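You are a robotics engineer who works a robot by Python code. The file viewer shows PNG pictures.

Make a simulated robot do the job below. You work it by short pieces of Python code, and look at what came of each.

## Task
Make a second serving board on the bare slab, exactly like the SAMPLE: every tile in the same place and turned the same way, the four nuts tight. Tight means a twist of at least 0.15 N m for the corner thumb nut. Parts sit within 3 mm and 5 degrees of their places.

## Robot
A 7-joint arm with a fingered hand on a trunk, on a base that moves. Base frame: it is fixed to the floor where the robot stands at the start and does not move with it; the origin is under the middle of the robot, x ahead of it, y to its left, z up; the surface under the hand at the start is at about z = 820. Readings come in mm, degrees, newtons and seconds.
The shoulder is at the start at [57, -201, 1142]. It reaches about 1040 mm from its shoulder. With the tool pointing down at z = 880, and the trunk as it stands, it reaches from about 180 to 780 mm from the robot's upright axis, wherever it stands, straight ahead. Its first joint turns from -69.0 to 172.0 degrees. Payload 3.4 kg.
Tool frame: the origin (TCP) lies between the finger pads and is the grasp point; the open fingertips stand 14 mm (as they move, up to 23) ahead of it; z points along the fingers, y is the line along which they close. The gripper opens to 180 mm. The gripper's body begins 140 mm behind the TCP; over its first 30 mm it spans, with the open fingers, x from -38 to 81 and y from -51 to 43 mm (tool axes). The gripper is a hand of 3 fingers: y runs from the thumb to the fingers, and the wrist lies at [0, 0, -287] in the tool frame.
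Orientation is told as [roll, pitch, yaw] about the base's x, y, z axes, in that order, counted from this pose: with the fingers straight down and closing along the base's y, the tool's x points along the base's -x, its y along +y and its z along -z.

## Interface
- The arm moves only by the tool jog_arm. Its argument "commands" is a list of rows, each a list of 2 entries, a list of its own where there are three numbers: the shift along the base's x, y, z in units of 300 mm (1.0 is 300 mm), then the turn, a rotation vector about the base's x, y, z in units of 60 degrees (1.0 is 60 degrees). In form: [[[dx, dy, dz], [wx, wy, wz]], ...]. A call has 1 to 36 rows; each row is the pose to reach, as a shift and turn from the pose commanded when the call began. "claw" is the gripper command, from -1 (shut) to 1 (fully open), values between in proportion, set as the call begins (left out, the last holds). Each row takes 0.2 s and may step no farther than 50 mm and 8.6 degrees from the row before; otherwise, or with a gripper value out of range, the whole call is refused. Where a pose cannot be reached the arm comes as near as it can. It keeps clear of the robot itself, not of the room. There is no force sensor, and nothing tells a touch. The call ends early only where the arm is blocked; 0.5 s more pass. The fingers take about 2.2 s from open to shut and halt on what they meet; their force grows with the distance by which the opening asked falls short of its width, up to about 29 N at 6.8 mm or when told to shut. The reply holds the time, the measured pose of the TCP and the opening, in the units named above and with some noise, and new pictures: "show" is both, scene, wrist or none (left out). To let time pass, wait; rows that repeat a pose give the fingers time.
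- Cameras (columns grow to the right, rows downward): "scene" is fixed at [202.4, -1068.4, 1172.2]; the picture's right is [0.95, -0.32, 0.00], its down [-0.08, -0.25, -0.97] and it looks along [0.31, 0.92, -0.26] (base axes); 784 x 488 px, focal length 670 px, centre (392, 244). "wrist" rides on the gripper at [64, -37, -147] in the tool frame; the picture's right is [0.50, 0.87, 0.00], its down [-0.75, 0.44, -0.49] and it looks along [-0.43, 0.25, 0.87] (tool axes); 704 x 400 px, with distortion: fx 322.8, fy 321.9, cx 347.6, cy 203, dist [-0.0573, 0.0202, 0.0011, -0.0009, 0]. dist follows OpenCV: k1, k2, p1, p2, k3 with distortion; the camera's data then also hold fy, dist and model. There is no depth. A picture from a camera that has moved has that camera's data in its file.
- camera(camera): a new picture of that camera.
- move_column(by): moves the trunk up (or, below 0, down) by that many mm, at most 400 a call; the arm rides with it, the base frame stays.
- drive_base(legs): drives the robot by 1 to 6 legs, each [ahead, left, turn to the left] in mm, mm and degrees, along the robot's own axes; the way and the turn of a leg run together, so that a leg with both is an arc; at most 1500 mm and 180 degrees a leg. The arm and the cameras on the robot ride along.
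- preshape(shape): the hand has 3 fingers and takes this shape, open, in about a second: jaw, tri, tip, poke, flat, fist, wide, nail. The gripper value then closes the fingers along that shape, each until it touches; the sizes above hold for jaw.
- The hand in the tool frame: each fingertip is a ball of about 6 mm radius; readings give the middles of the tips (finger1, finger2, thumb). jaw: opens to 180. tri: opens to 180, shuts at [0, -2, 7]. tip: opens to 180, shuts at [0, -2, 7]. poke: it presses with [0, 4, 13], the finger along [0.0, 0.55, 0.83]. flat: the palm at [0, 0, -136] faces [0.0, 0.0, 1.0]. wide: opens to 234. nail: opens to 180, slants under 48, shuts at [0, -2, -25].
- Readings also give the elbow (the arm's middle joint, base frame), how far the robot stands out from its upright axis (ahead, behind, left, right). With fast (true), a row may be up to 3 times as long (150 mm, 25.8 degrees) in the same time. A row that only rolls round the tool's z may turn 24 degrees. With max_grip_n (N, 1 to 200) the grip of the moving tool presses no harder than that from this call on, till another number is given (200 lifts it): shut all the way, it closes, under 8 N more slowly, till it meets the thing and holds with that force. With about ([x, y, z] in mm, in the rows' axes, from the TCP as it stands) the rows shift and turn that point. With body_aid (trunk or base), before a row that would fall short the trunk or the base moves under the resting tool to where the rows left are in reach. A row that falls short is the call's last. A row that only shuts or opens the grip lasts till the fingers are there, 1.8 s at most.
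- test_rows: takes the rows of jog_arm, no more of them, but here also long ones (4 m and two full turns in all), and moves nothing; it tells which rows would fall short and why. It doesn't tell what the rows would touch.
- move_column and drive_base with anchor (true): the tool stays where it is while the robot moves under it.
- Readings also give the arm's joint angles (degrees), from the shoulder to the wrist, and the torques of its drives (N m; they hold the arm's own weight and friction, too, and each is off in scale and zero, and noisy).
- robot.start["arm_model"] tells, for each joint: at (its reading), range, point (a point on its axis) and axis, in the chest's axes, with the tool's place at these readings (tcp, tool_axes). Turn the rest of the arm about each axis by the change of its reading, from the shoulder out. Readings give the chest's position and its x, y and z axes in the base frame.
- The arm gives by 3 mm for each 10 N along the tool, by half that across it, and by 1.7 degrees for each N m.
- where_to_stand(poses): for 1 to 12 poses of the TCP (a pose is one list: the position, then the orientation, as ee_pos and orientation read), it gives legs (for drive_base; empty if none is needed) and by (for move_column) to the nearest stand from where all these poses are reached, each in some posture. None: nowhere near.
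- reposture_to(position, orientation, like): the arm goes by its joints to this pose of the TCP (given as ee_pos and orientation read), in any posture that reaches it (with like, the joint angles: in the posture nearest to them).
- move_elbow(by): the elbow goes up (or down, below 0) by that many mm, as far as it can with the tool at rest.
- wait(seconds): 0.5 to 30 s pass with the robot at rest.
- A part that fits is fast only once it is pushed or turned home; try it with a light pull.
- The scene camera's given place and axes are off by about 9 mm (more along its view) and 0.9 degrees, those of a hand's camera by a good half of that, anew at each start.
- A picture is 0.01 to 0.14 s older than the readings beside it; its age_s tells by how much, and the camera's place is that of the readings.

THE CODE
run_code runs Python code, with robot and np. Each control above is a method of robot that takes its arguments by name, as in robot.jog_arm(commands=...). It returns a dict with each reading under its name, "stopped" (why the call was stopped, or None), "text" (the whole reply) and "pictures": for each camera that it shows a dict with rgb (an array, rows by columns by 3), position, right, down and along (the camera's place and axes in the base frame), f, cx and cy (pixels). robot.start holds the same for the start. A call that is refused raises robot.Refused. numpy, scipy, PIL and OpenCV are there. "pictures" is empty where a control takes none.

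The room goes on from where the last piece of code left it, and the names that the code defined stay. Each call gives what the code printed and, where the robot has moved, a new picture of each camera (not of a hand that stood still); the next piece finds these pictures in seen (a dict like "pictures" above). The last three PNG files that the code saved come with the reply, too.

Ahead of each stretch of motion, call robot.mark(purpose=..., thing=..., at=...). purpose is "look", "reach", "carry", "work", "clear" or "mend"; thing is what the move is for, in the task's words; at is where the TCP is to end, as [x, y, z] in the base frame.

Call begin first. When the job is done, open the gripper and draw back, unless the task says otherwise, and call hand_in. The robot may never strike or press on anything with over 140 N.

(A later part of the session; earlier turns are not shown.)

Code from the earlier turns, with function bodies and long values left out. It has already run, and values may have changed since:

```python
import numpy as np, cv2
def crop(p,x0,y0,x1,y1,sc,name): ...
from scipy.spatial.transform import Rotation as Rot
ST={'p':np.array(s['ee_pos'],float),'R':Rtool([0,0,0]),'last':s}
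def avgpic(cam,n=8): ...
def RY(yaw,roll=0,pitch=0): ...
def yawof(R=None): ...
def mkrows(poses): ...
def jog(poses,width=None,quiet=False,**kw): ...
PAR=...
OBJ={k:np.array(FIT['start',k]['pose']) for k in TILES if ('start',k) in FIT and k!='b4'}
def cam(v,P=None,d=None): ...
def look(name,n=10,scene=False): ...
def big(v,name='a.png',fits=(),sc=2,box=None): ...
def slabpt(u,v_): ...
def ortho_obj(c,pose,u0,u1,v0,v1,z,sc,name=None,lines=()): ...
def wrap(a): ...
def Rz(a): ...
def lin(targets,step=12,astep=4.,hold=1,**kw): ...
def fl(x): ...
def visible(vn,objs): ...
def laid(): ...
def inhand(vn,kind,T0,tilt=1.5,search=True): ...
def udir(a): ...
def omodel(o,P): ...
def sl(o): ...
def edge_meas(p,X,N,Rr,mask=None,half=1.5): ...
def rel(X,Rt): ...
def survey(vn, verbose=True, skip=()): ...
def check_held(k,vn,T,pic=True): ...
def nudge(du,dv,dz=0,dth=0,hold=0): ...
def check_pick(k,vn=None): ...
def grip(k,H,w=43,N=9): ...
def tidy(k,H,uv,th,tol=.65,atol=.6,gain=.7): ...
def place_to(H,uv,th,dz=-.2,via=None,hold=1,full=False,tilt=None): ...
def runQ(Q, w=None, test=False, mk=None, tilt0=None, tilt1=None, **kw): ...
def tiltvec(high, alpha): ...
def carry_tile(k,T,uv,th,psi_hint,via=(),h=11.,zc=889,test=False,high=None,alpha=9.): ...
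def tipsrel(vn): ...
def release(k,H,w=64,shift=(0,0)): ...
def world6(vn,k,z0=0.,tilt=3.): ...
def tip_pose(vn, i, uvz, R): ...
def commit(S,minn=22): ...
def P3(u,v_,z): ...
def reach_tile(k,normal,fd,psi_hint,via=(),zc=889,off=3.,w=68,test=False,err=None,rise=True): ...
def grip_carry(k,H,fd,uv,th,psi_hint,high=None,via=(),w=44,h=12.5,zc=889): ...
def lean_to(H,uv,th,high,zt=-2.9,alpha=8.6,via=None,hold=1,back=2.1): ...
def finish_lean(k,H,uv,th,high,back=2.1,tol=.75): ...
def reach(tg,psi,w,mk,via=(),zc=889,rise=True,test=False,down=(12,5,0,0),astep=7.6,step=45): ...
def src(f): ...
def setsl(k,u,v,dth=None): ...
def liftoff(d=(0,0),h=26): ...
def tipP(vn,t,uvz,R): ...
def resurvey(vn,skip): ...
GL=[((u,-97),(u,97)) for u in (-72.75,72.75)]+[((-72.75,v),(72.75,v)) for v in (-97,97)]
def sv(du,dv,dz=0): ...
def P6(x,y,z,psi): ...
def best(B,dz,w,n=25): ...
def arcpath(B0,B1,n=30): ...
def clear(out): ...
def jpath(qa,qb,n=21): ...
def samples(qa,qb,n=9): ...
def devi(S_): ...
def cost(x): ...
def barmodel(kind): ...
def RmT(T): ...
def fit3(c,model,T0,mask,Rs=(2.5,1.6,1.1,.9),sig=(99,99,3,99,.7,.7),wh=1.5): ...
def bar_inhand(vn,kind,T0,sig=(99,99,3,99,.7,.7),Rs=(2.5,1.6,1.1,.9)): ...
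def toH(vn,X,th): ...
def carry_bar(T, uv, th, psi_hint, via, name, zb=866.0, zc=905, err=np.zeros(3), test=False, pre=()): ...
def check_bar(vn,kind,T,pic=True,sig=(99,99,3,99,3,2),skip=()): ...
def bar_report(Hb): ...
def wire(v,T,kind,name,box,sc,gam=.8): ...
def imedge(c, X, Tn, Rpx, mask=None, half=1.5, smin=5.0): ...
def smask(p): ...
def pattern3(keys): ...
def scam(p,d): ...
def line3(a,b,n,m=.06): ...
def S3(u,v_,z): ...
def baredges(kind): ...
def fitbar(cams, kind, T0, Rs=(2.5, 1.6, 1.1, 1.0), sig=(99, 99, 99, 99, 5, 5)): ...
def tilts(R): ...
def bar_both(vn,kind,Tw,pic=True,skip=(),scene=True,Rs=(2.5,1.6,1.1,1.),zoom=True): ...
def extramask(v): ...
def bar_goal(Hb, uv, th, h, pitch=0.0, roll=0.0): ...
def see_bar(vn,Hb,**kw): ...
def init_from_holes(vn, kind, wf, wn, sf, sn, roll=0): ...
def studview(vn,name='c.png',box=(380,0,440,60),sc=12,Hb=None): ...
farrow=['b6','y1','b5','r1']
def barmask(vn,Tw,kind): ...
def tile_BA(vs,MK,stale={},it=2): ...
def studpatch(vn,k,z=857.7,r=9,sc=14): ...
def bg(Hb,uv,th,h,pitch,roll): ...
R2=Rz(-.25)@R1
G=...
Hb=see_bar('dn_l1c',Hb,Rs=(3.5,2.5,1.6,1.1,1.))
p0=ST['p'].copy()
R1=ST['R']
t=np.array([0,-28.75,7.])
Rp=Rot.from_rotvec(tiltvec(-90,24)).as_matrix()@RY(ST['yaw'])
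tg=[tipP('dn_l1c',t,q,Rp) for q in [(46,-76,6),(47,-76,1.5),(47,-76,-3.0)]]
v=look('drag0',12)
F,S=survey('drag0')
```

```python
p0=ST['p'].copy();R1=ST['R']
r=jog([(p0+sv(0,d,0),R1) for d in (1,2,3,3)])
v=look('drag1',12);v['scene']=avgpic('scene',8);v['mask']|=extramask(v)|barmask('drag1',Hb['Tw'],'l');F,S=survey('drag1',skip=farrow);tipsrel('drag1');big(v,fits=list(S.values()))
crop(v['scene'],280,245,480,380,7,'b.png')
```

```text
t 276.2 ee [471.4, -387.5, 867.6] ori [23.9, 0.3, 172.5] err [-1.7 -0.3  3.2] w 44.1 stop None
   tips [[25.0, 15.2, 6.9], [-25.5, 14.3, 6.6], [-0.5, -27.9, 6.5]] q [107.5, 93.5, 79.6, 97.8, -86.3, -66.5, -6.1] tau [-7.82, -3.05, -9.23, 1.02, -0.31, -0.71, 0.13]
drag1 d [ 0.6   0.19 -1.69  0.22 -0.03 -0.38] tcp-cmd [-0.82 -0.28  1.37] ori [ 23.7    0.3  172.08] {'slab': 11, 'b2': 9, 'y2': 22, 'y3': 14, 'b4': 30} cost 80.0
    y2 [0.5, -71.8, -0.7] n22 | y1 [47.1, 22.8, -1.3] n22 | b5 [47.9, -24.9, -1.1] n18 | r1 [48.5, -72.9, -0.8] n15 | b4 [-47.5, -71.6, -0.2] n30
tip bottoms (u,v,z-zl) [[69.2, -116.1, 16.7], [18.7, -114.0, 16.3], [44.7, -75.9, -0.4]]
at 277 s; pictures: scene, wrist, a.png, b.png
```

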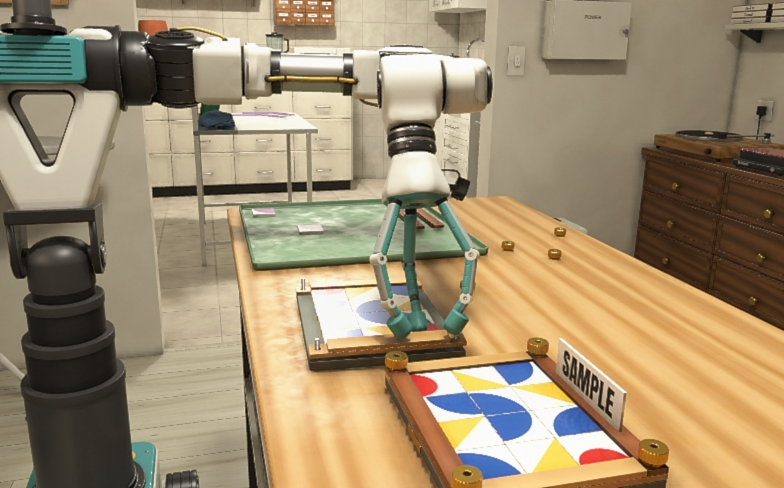

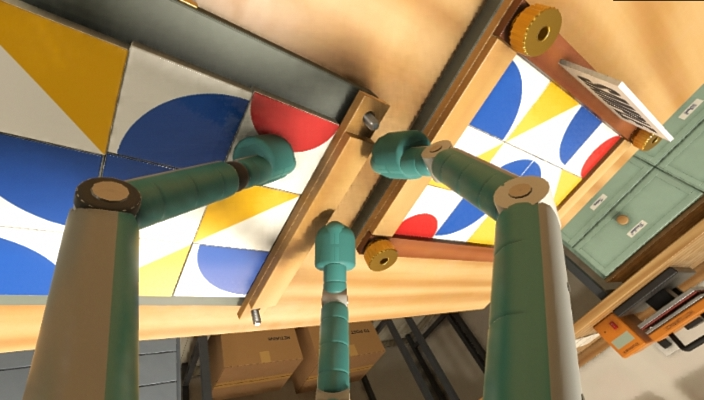

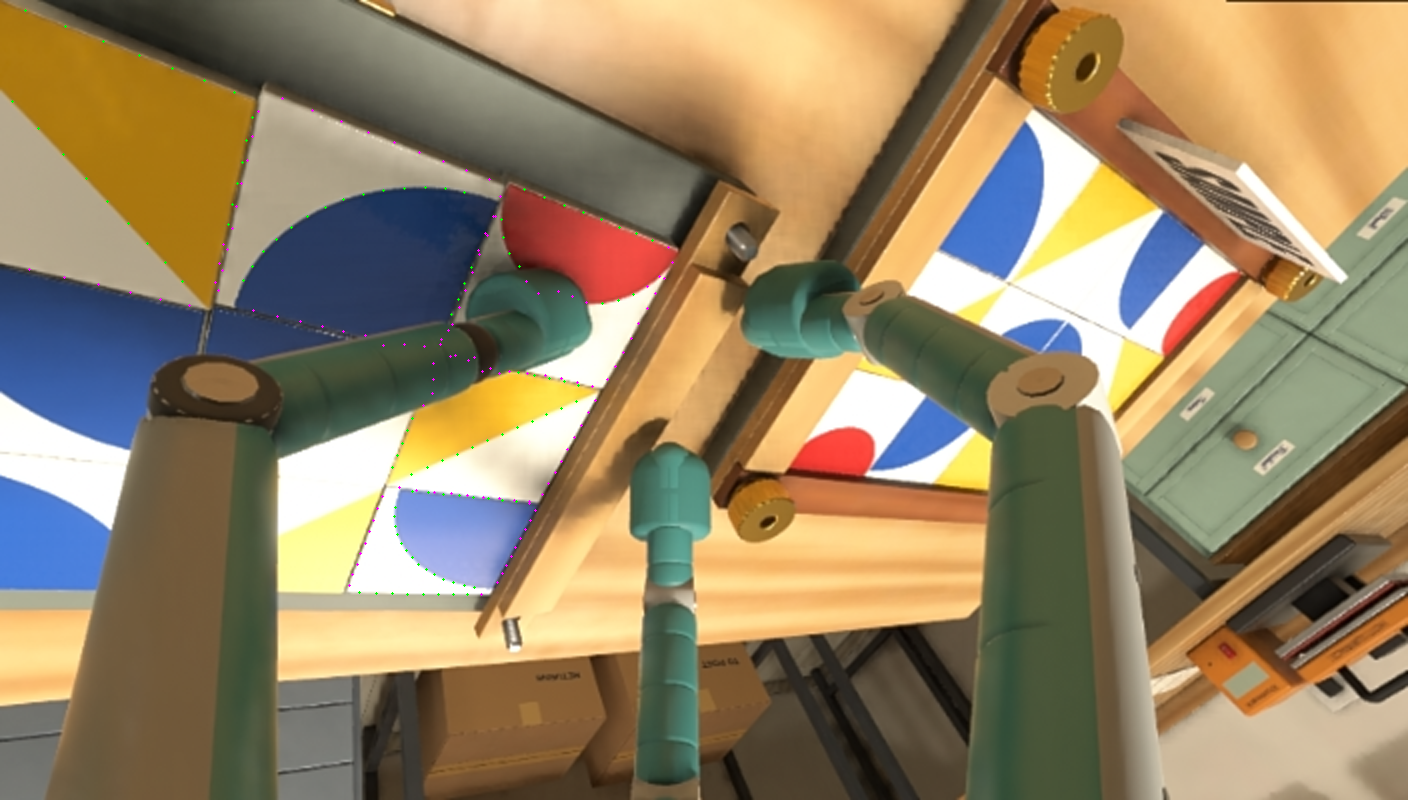

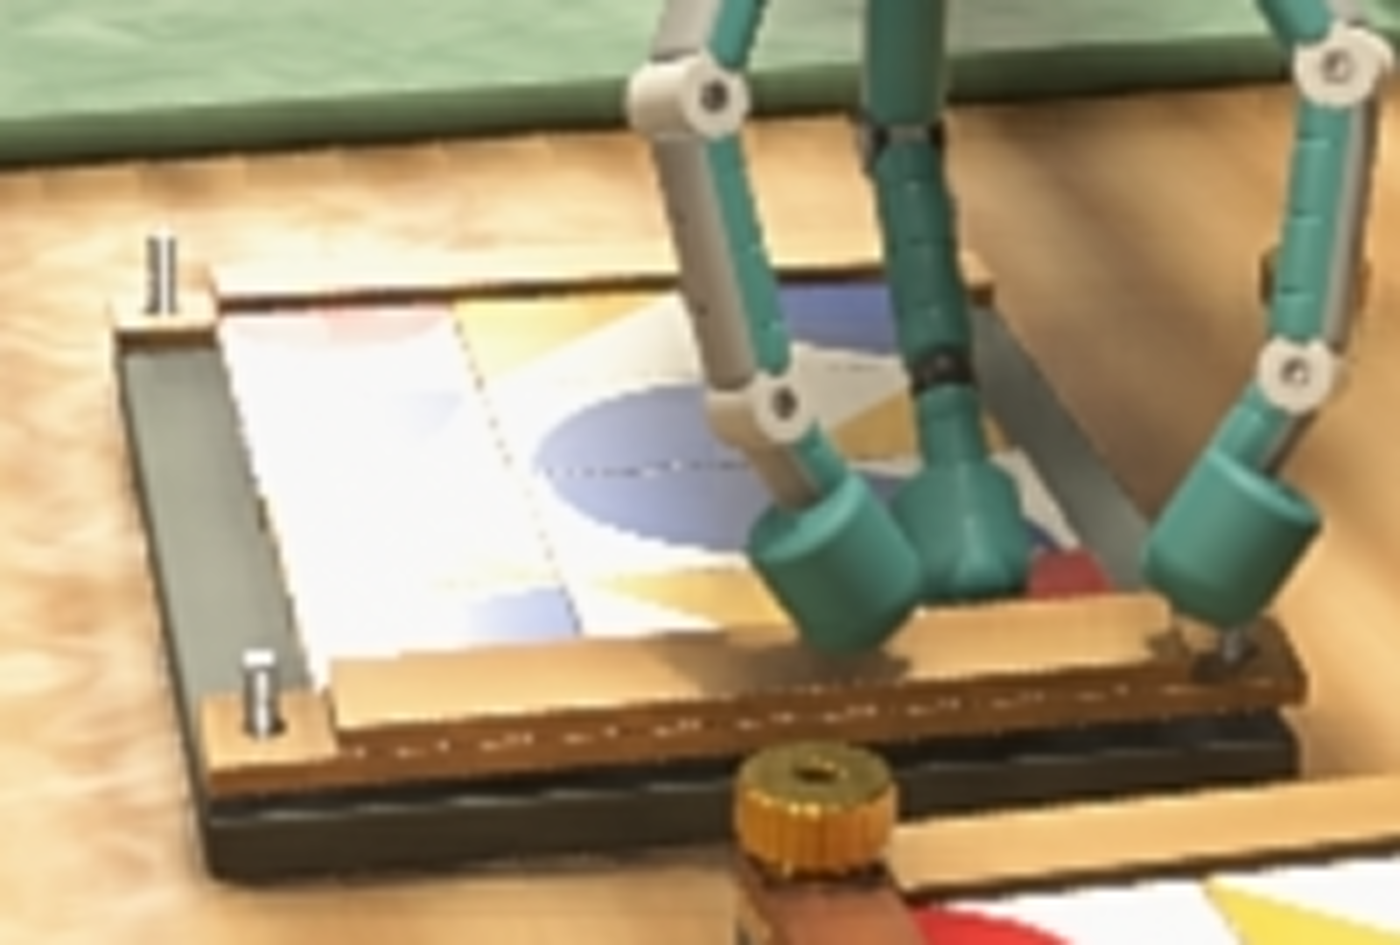

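```python
p0=ST['p'].copy();R1=ST['R']
r=jog([(p0+sv(0,d,z),R1) for d,z in ((0,-2),(.5,-4),(1.5,-4.3),(2.5,-4.6),(3.5,-5),(3.5,-5))])
v=look('drag2',12);v['scene']=avgpic('scene',8);v['mask']|=extramask(v)|barmask('drag2',Hb['Tw'],'l');F,S=survey('drag2',skip=farrow);tipsrel('drag2');big(v,fits=list(S.values()))
crop(v['scene'],280,245,480,380,7,'b.png')
```

```text
t 279.1 ee [472.2, -384.8, 865.7] ori [24.1, 0.3, 172.4] err [-1.3 -1.1  6.3] w 43.5 stop None
   tips [[25.0, 15.2, 6.9], [-25.5, 14.3, 6.6], [-0.4, -27.5, 6.7]] q [107.8, 92.9, 79.8, 98.2, -86.4, -65.9, -6.0] tau [-3.87, -4.0, -6.45, 0.97, -0.06, -1.61, 0.09]
drag2 d [ 0.4  -0.03 -1.31  0.22 -0.07 -0.33] tcp-cmd [-0.89 -1.14  4.98] ori [ 23.89   0.31 172.06] {'slab': 11, 'b2': 10, 'y2': 23, 'y3': 15, 'b4': 30} cost 88.9
    y2 [0.5, -71.7, -0.7] n22 | y1 [47.1, 22.9, -1.3] n22 | b5 [47.9, -24.8, -1.1] n18 | r1 [48.4, -72.8, -0.9] n15 | y3 [-48.4, -23.5, 0.5] n15 | b4 [-47.5, -71.6, -0.2] n30
tip bottoms (u,v,z-zl) [[69.2, -113.5, 15.4], [18.8, -111.3, 15.0], [44.9, -73.8, -1.9]]
at 279 s; pictures: scene, wrist, a.png, b.png
```

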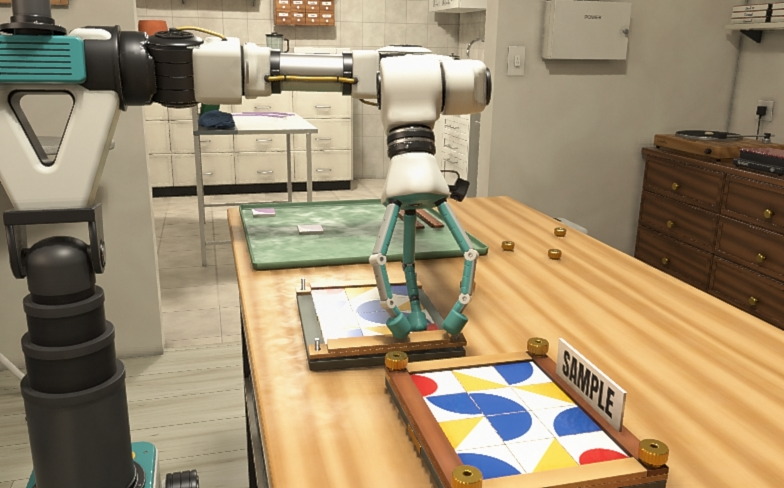

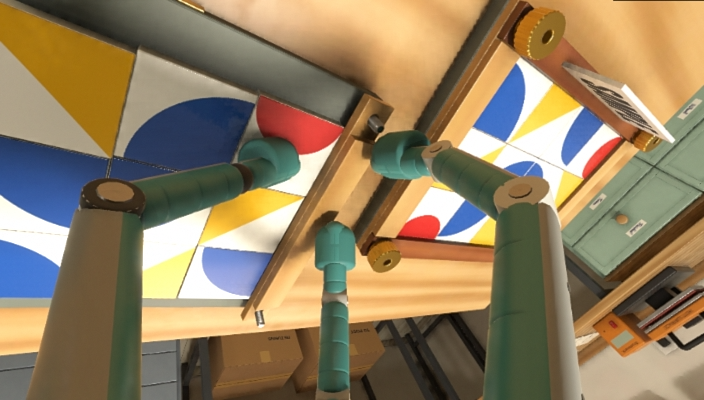

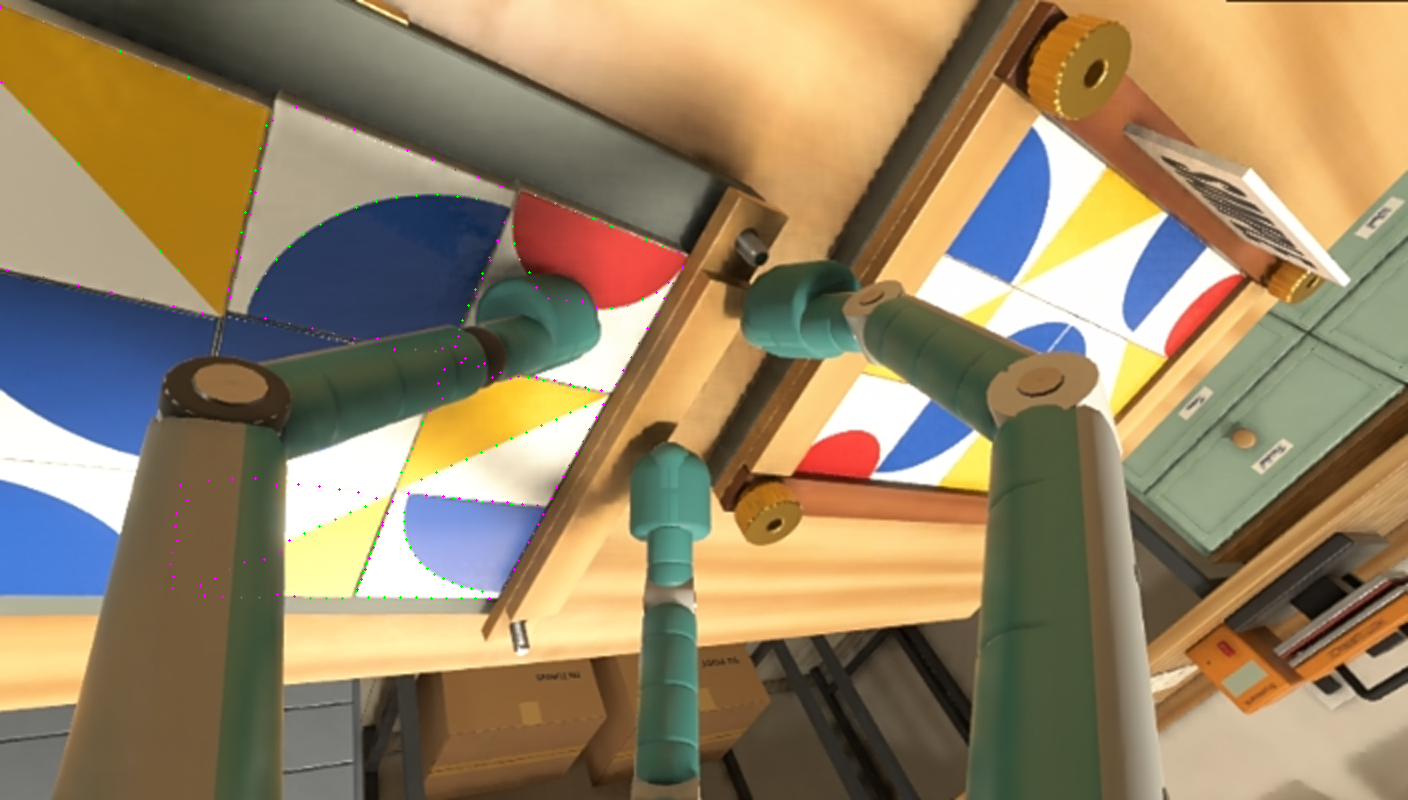

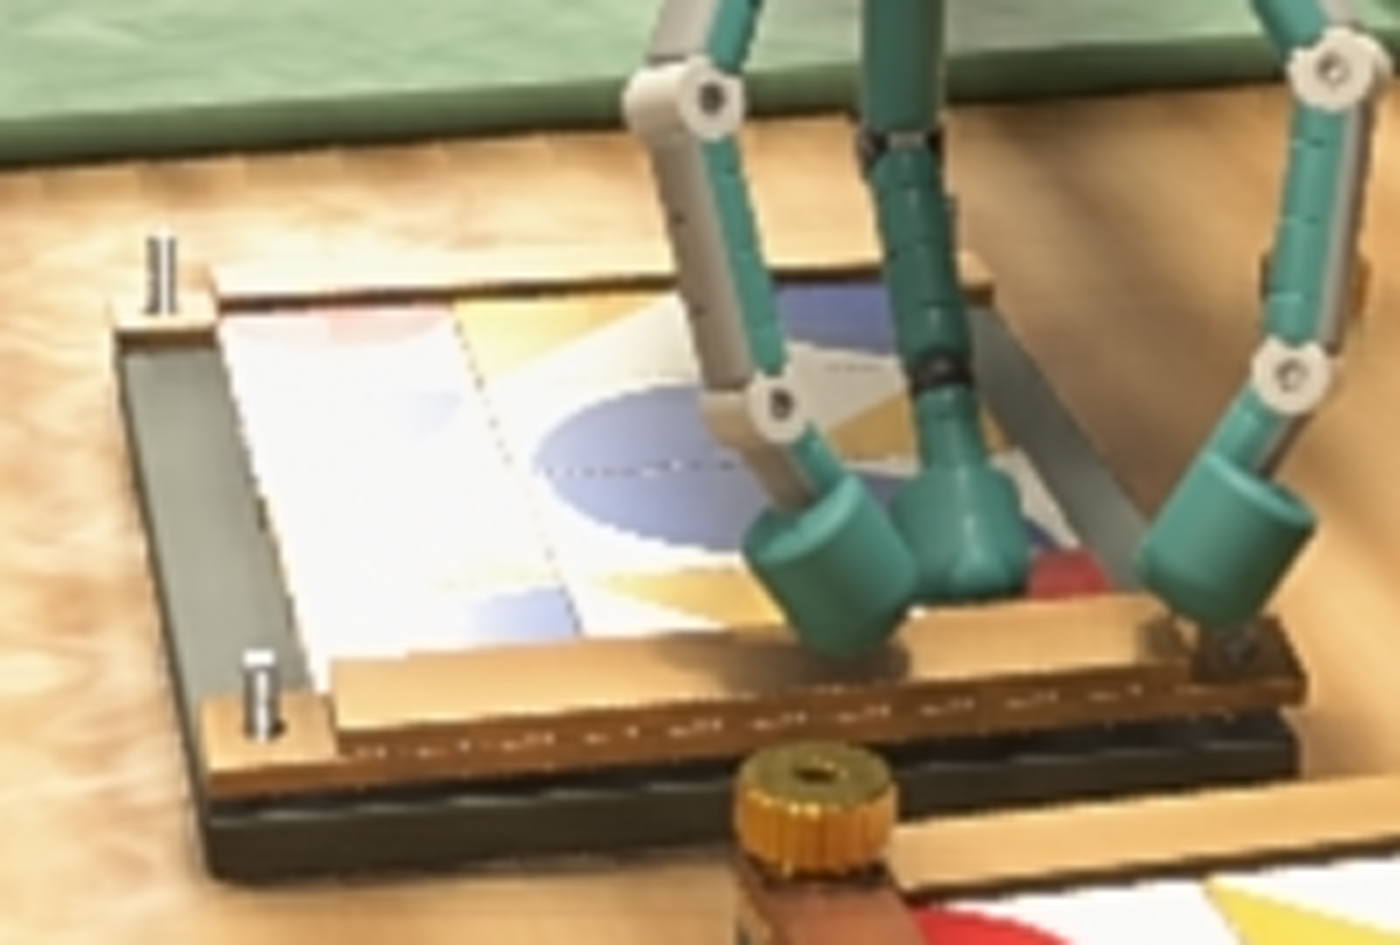

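```python
def dragstep(vn,dv,dz=0):
    p0=ST['p'].copy();R1=ST['R']
    r=jog([(p0+sv(0,dv*a,dz*a),R1) for a in (.35,.7,1,1)])
    v=look(vn,12);v['scene']=avgpic('scene',8);v['mask']|=extramask(v)|barmask(vn,Hb['Tw'],'l');F,S=survey(vn,skip=farrow);tipsrel(vn);big(v,'a.png',list(S.values()),4,(180,60,430,240))
    crop(v['scene'],280,245,480,380,7,'b.png');return S
S=dragstep('drag3',2.5)
```

```text
t 280.1 ee [473.2, -383.0, 866.7] ori [24.1, 0.3, 172.4] err [-0.6 -1.8  7.3] w 45.4 stop None
   tips [[25.0, 15.2, 6.9], [-25.5, 14.3, 6.6], [0.4, -28.8, 7.6]] q [107.8, 92.7, 79.7, 98.4, -86.5, -66.0, -6.0] tau [-3.95, -3.61, -5.21, 1.32, 0.13, -1.82, 0.0]
drag3 d [-0.11  0.49 -1.06  0.29 -0.11 -0.34] tcp-cmd [-0.82 -1.46  6.38] ori [ 23.78   0.35 172.04] {'slab': 12, 'b2': 11, 'y2': 24, 'y3': 17, 'b4': 31} cost 74.7
    y2 [0.5, -71.8, -0.6] n24 | y1 [47.1, 23.1, -1.3] n24 | r1 [48.5, -72.6, -1.0] n15 | y3 [-47.8, -23.7, -0.3] n17 | b4 [-47.5, -71.6, -0.4] n31
tip bottoms (u,v,z-zl) [[69.3, -111.3, 16.8], [18.9, -109.1, 16.4], [45.8, -70.7, -1.8]]
at 280 s; pictures: scene, wrist, a.png, b.png
```

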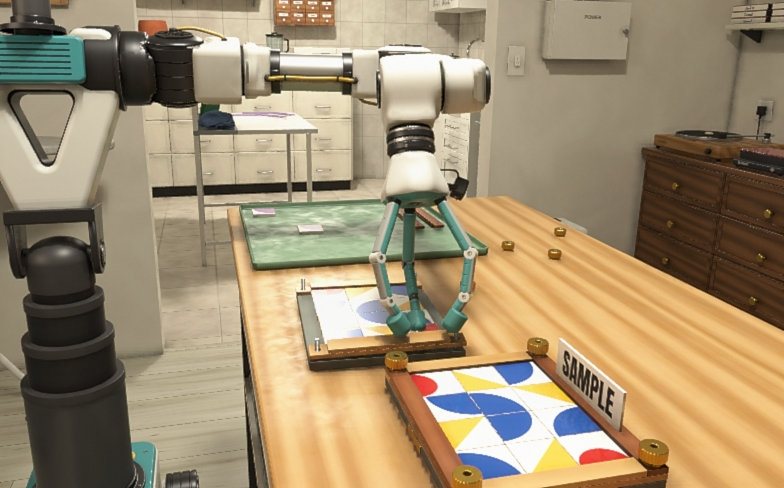

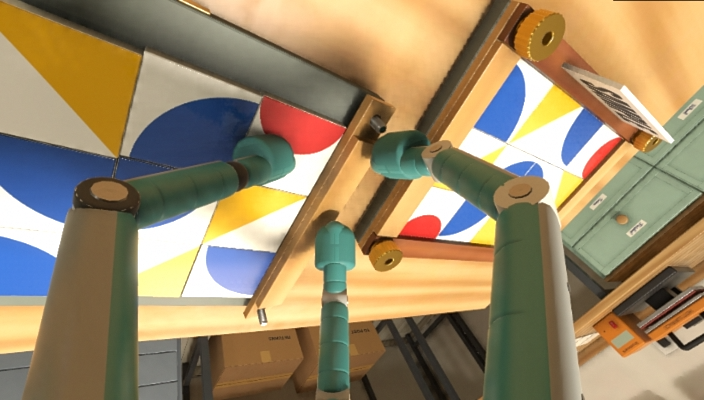

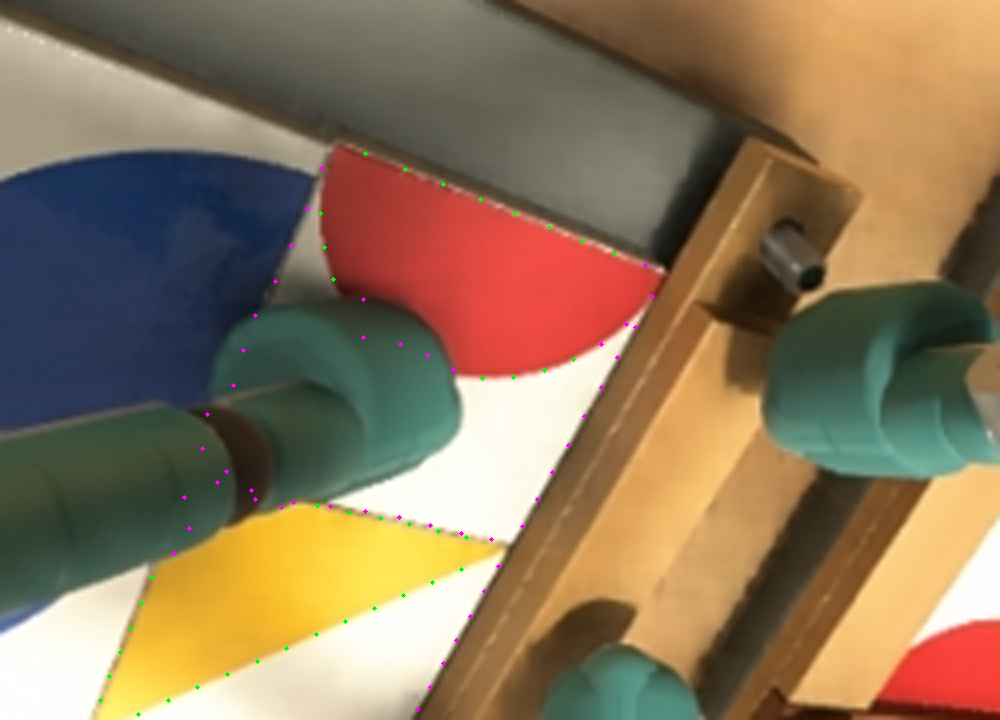

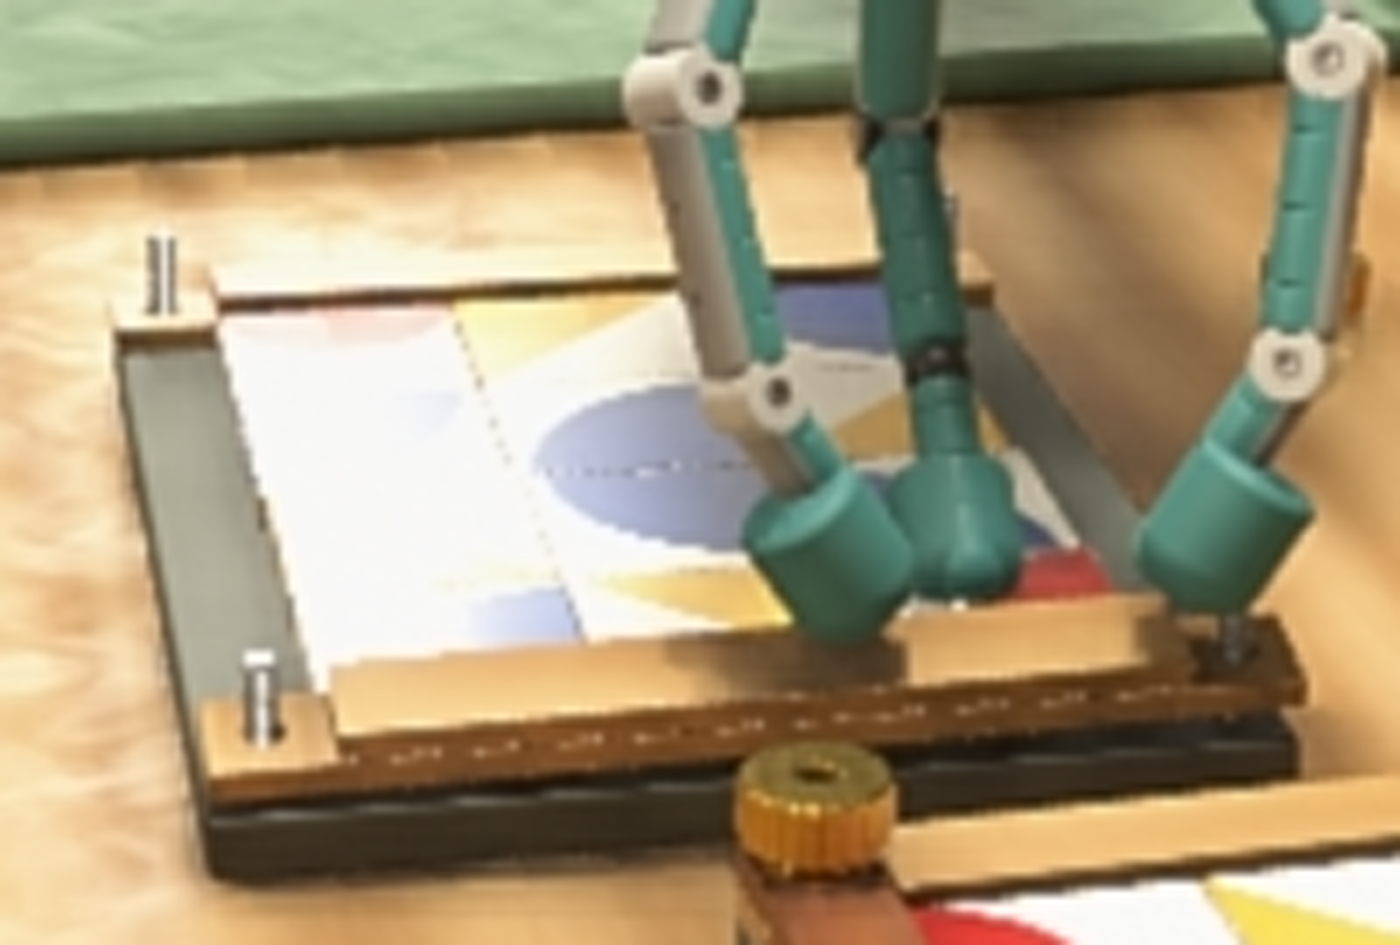

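```python
p0=ST['p'].copy();R1=ST['R']
r=jog([(p0+sv(0,-1,5),R1),(p0+sv(0,-1,13),R1)],quiet=True)
Rv=RY(ST['yaw']);e=np.array([0.8,0.8,-0.8])
def tv(u,v_,z): return np.r_[slabpt(u,v_),PAR['zl']+13+z]-e
r=lin([(tv(48,-68,9),Rv),(tv(48,-63,1.5),Rv),(tv(48,-63,-4.5),Rv)],step=6,astep=6,hold=1,width=28)
v=look('drag4',12);v['mask']|=extramask(v)|barmask('drag4',Hb['Tw'],'l');F,S=survey('drag4',skip=farrow);tipsrel('drag4');big(v,fits=list(S.values()))
```

```text
t 283.6 ee [479.3, -353.4, 856.7] ori [0.2, -0.1, 172.2] err [ 0.4 -0.4  4.4] w 29.0 stop None
   tips [[18.2, 10.4, 6.7], [-17.1, 9.8, 7.0], [0.1, -19.3, 7.7]] q [104.3, 105.4, 79.8, 83.5, -87.6, -93.0, -2.9] tau [-9.3, -0.86, -8.31, 1.19, -0.36, 0.4, 0.01]
drag4 d [ 0.24  0.4  -0.73  0.06 -0.07 -0.13] tcp-cmd [ 0.68 -0.15  3.5 ] ori [ 1.100e-01 -9.000e-02  1.721e+02] {'slab': 18, 'b2': 14, 'b1': 14, 'y2': 15, 'y4': 18, 'y3': 28, 'b4': 31, 'r2': 14} cost 30.1
    b6 [47.8, 71.5, -1.0] n26 | y2 [0.5, -71.9, -0.7] n15 | y4 [-0.8, 72.6, -0.3] n18 | y1 [47.4, 23.5, -1.1] n27 | b5 [48.8, -25.0, -2.0] n18 | r1 [48.9, -72.6, -0.8] n15 | y3 [-47.7, -23.5, -0.7] n28 | b4 [-47.4, -71.7, -0.6] n31
tip bottoms (u,v,z-zl) [[65.9, -74.8, 0.1], [30.7, -73.4, -0.2], [48.5, -44.7, -0.9]]
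at 284 s; pictures: scene, wrist, a.png
```

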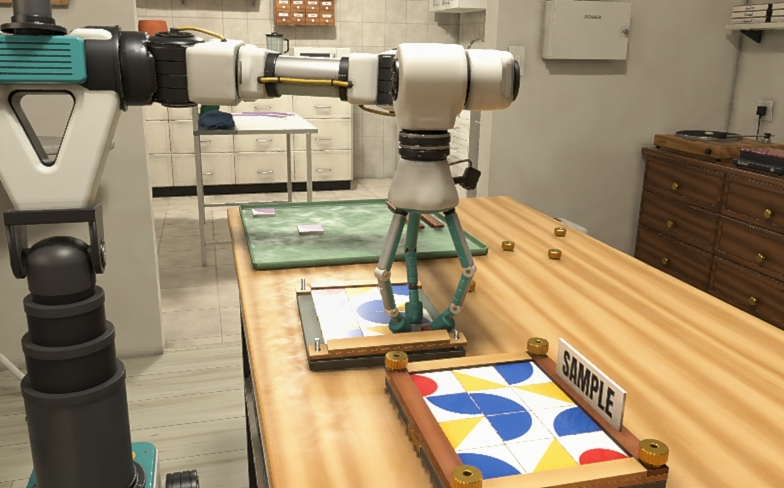

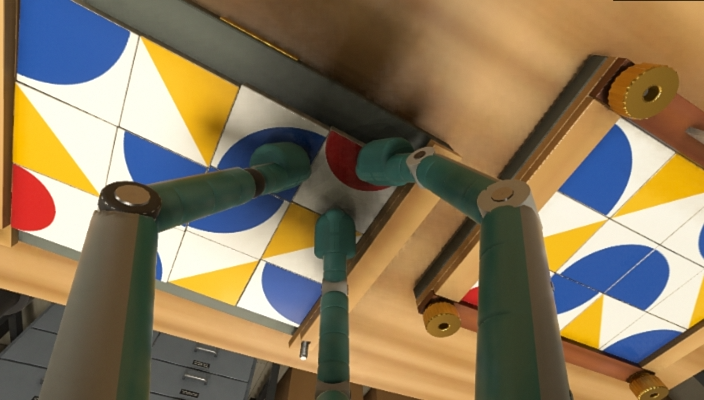

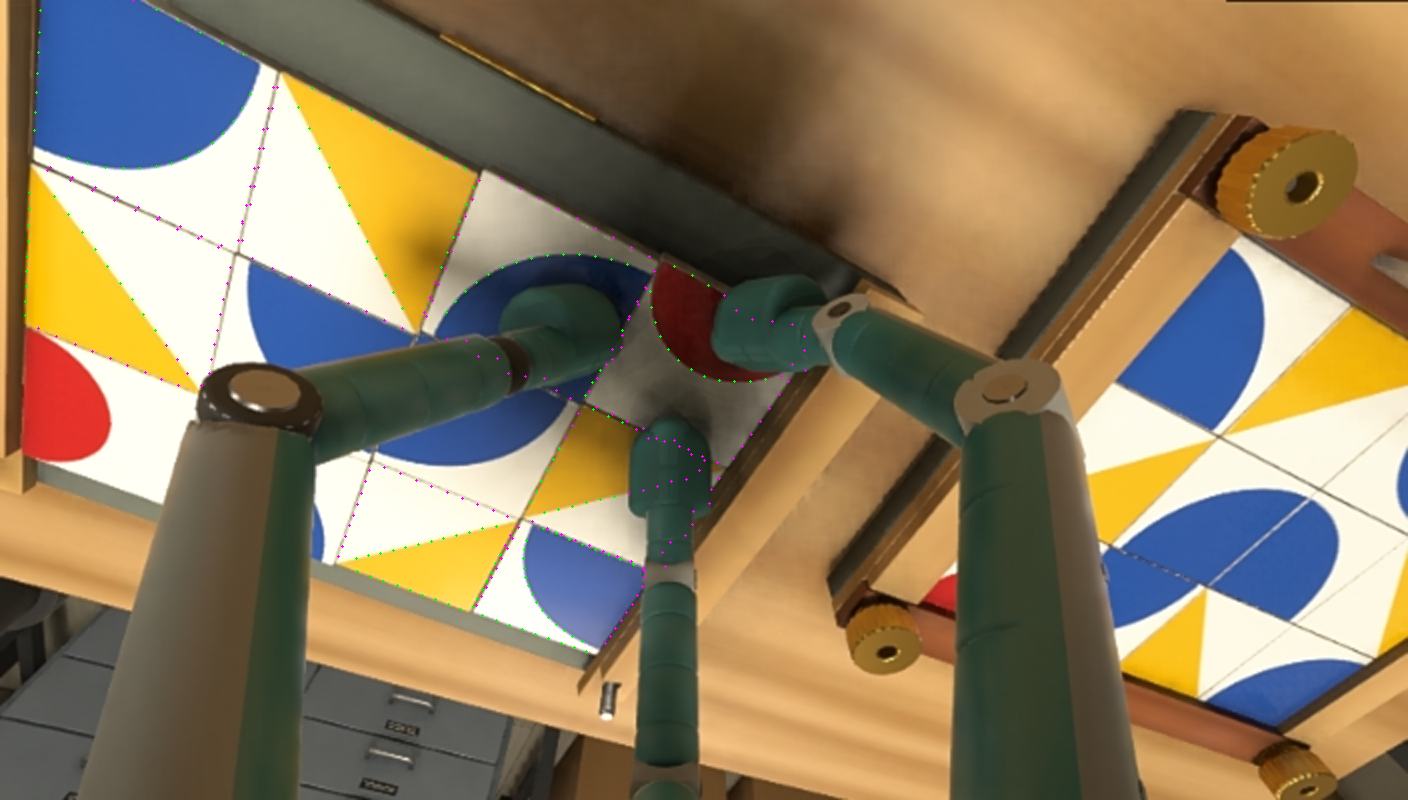

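```python
def dragstep(vn,dv,du=0,dth=0):
    p0=ST['p'].copy();R1=ST['R']
    r=jog([(p0+sv(du*a,dv*a,0),Rz(dth*a)@R1) for a in (.35,.7,1,1)]);ST['yaw']+=dth
    v=look(vn,12);v['scene']=avgpic('scene',8);v['mask']|=extramask(v)|barmask(vn,Hb['Tw'],'l');F,S=survey(vn,skip=farrow);tipsrel(vn);big(v,'a.png',list(S.values()))
    crop(v['scene'],280,245,480,380,7,'b.png');return S
S=dragstep('drag5',3.5,-.3,.8)
```

```text
t 285.0 ee [479.1, -351.5, 857.1] ori [0.3, 0.0, 173.2] err [ 0.  -2.   4.8] w 27.3 stop None
   tips [[17.5, 9.8, 6.7], [-17.3, 10.5, 6.5], [0.1, -19.3, 7.7]] q [104.4, 104.9, 79.8, 84.3, -87.5, -92.9, -4.1] tau [-8.9, -1.58, -7.36, 0.77, -0.48, -0.68, -0.01]
drag5 d [ 0.54  1.48 -0.71  0.09 -0.1  -0.14] tcp-cmd [ 0.45 -0.74  3.75] ori [2.1000e-01 6.0000e-02 1.7303e+02] {'slab': 18, 'b2': 14, 'b1': 14, 'y2': 15, 'y4': 19, 'y3': 28, 'b4': 30, 'r2': 14} cost 34.7
    b6 [47.7, 71.5, -0.9] n24 | y2 [0.6, -71.9, -0.6] n15 | y4 [-0.8, 72.6, -0.3] n19 | y1 [47.4, 23.6, -1.1] n27 | b5 [48.6, -24.6, -1.4] n18 | r1 [48.8, -72.4, -0.6] n15 | y3 [-47.7, -23.6, -0.7] n28 | b4 [-47.4, -71.7, -0.7] n30
tip bottoms (u,v,z-zl) [[65.0, -71.0, 0.4], [30.2, -71.5, 0.6], [47.8, -41.8, -0.7]]
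at 285 s; pictures: scene, wrist, a.png, b.png
```

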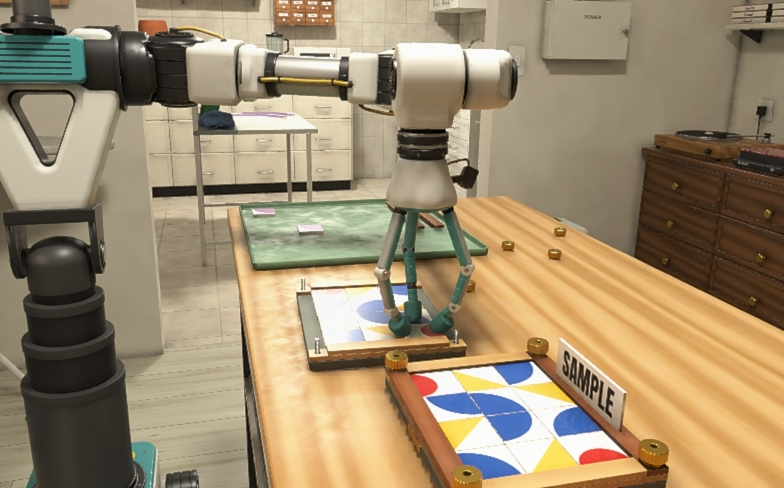

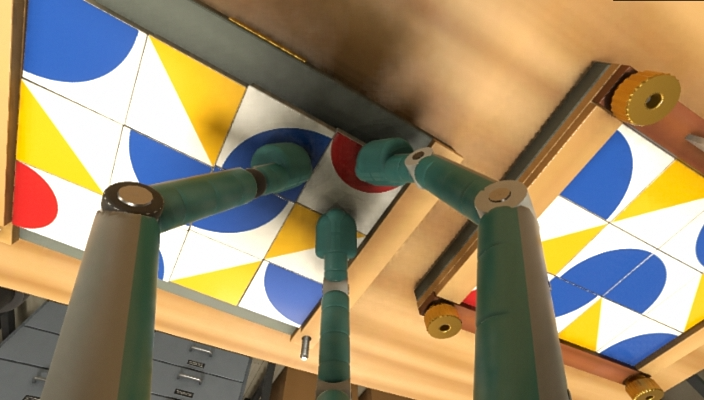

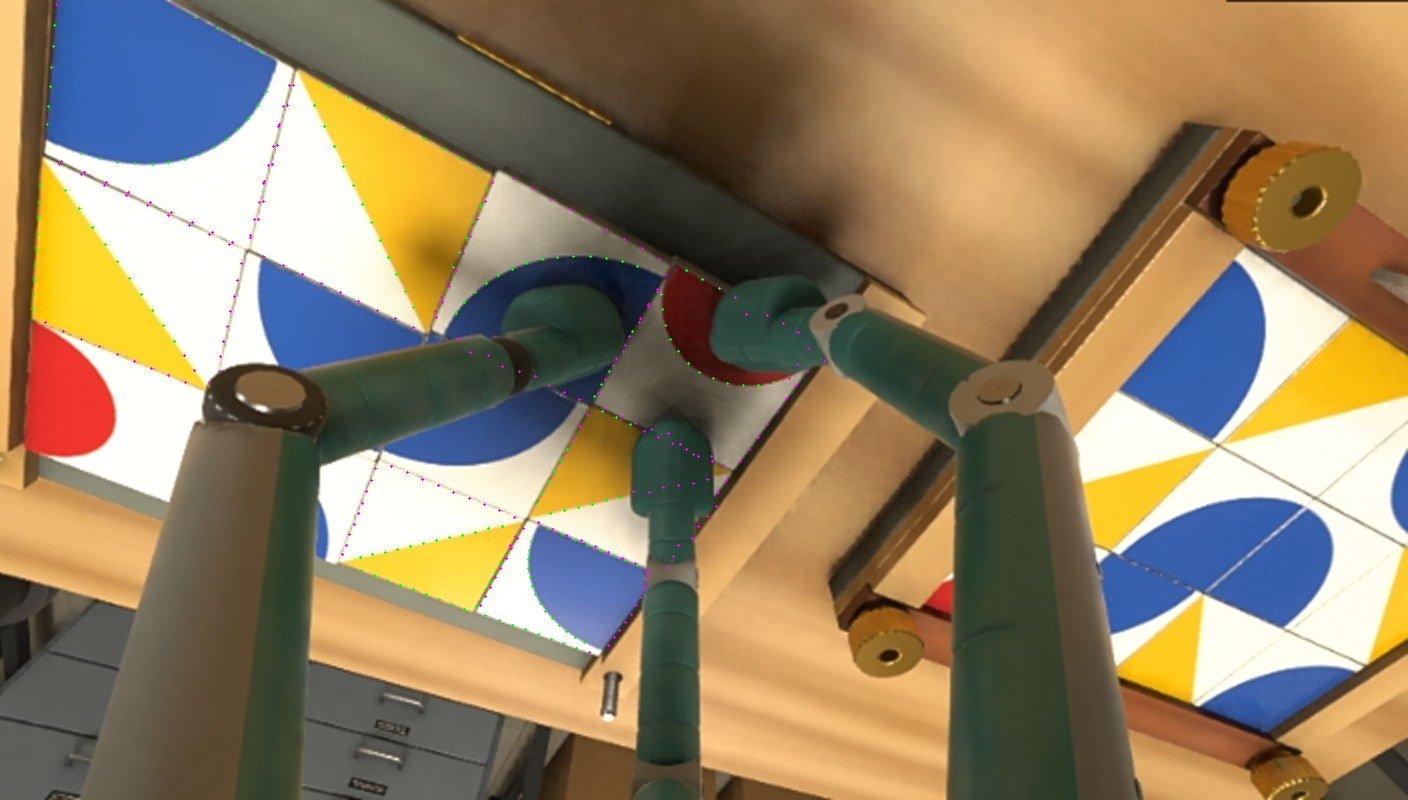

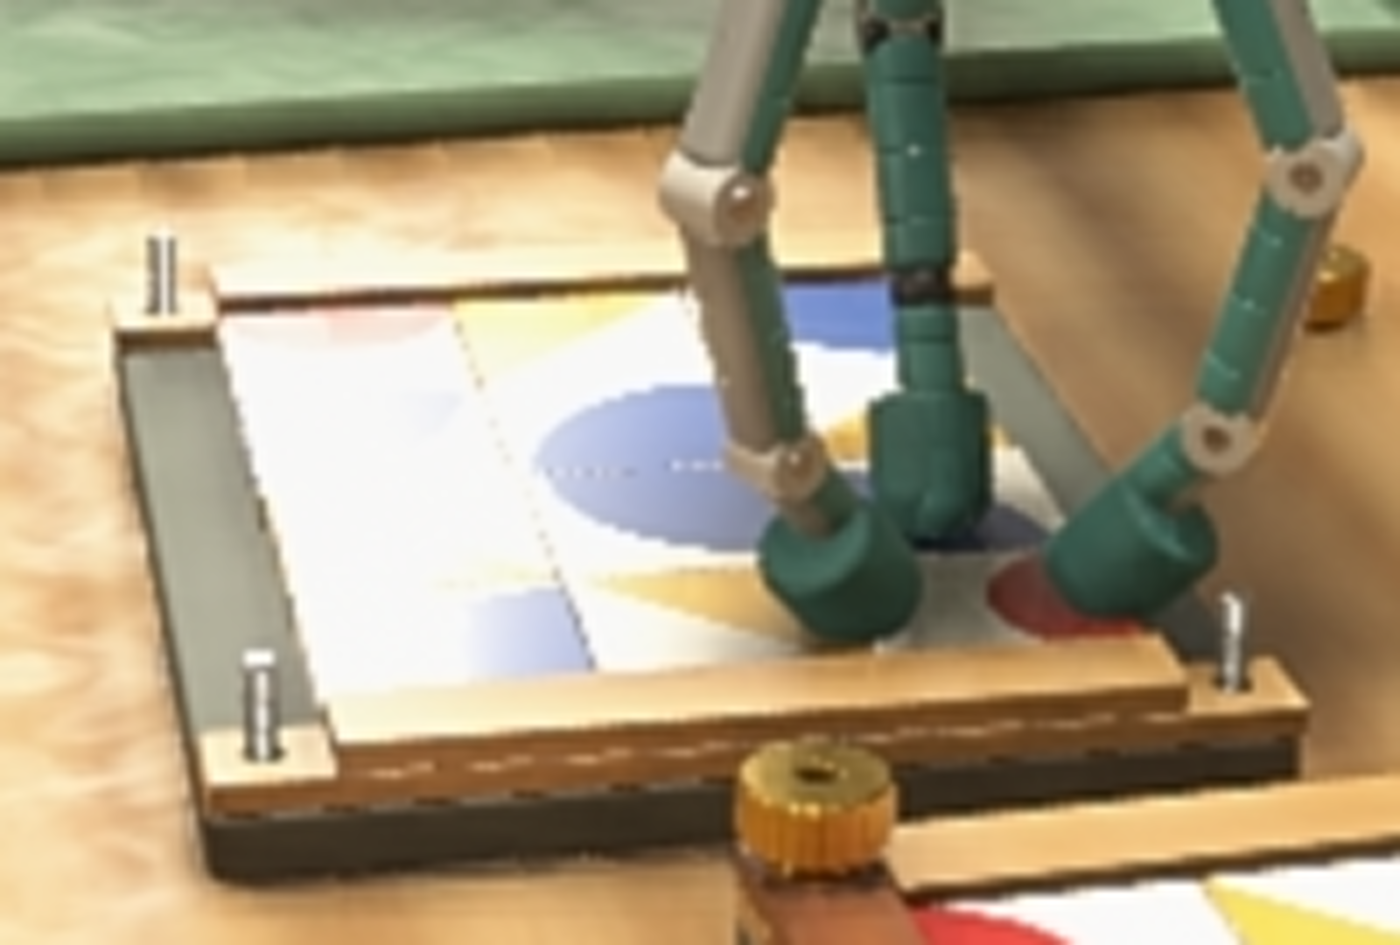

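```python
commit(S,15)
p0=ST['p'].copy();R1=ST['R'];y0=ST['yaw'];print(y0)
r=jog([(p0+sv(0,-1,4),R1),(p0+sv(0,-1,11),R1),(p0+sv(-5,3,20),R1)],quiet=True)
psi=y0+wrap(OBJ['slab'][2]-150-y0);rr=28.75;tm=np.array([-.433*rr,-.25*rr,7])
Rq=Rot.from_rotvec(tiltvec(0,13)).as_matrix()@RY(psi);e=np.array([1.0,0.7,-1.0])
def tq(u,v_,z): return (np.r_[slabpt(u,v_),PAR['zl']+z+6]-Rq@tm-e,Rq)
tg=[tq(-80,48.7,12),tq(-84,48.7,3),tq(-84,48.7,-5.8),tq(-80.5,48.7,-5.8),tq(-77.2,48.7,-5.8)]
robot.mark(purpose='work',thing='tiles',at=fl(tg[-1][0]))
poses=[];pa,Ra=ST['p'],ST['R'];rv=Rot.from_matrix(Rq@Ra.T).as_rotvec()
for a in np.arange(1,7)/6: poses.append((pa+(tg[0][0]-pa)*a+[0,0,6*np.sin(np.pi*a)],Rot.from_rotvec(rv*a).as_matrix()@Ra))
r=jog(poses+tg[1:]+[tg[-1]],width=45);ST['yaw']=psi
v=look('push10',12);v['mask']|=extramask(v);F,S=survey('push10',skip=('r2','b3','y4','b2','b6','y1'));tipsrel('push10')
ortho_obj(cam(v),OBJ['slab'],-100,100,-120,120,843,5,'b.png',GL);
```

```text
-186.78576215342792
t 289.1 ee [379.1, -228.8, 855.5] ori [6.4, 11.3, -155.9] err [-0.4  0.3  1.3] w 43.6 stop None
   tips [[24.7, 14.2, 9.0], [-25.4, 14.6, 8.0], [-0.1, -28.9, 7.7]] q [104.1, 102.1, 80.7, 120.2, -79.6, -101.2, -66.3] tau [-11.32, -1.12, -10.26, 0.31, -0.39, 0.17, 0.02]
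push10 d [ 0.92  0.96  0.16  0.17  0.12 -0.01] tcp-cmd [0.44 1.14 1.48] ori [   6.2    11.24 -156.01] {'slab': 37, 'b1': 9, 'b5': 16, 'y3': 28, 'b4': 41} cost 76.1
    b2 [-1.0, 24.6, -0.5] n17 | b6 [47.5, 71.8, -1.2] n20 | y4 [-0.6, 72.6, -0.3] n26 | y1 [47.2, 23.7, -0.8] n27 | b5 [48.2, -24.0, -0.5] n16 | y3 [-47.9, -23.5, -0.4] n28 | b3 [-48.9, 24.7, -0.2] n21 | b4 [-47.7, -72.0, -0.3] n41 | r2 [-48.9, 72.5, -0.2] n29
tip bottoms (u,v,z-zl) [[-35.6, 49.1, 4.3], [-77.9, 23.8, -4.5], [-77.8, 74.1, -3.9]]
at 289 s; pictures: scene, wrist, b.png
```

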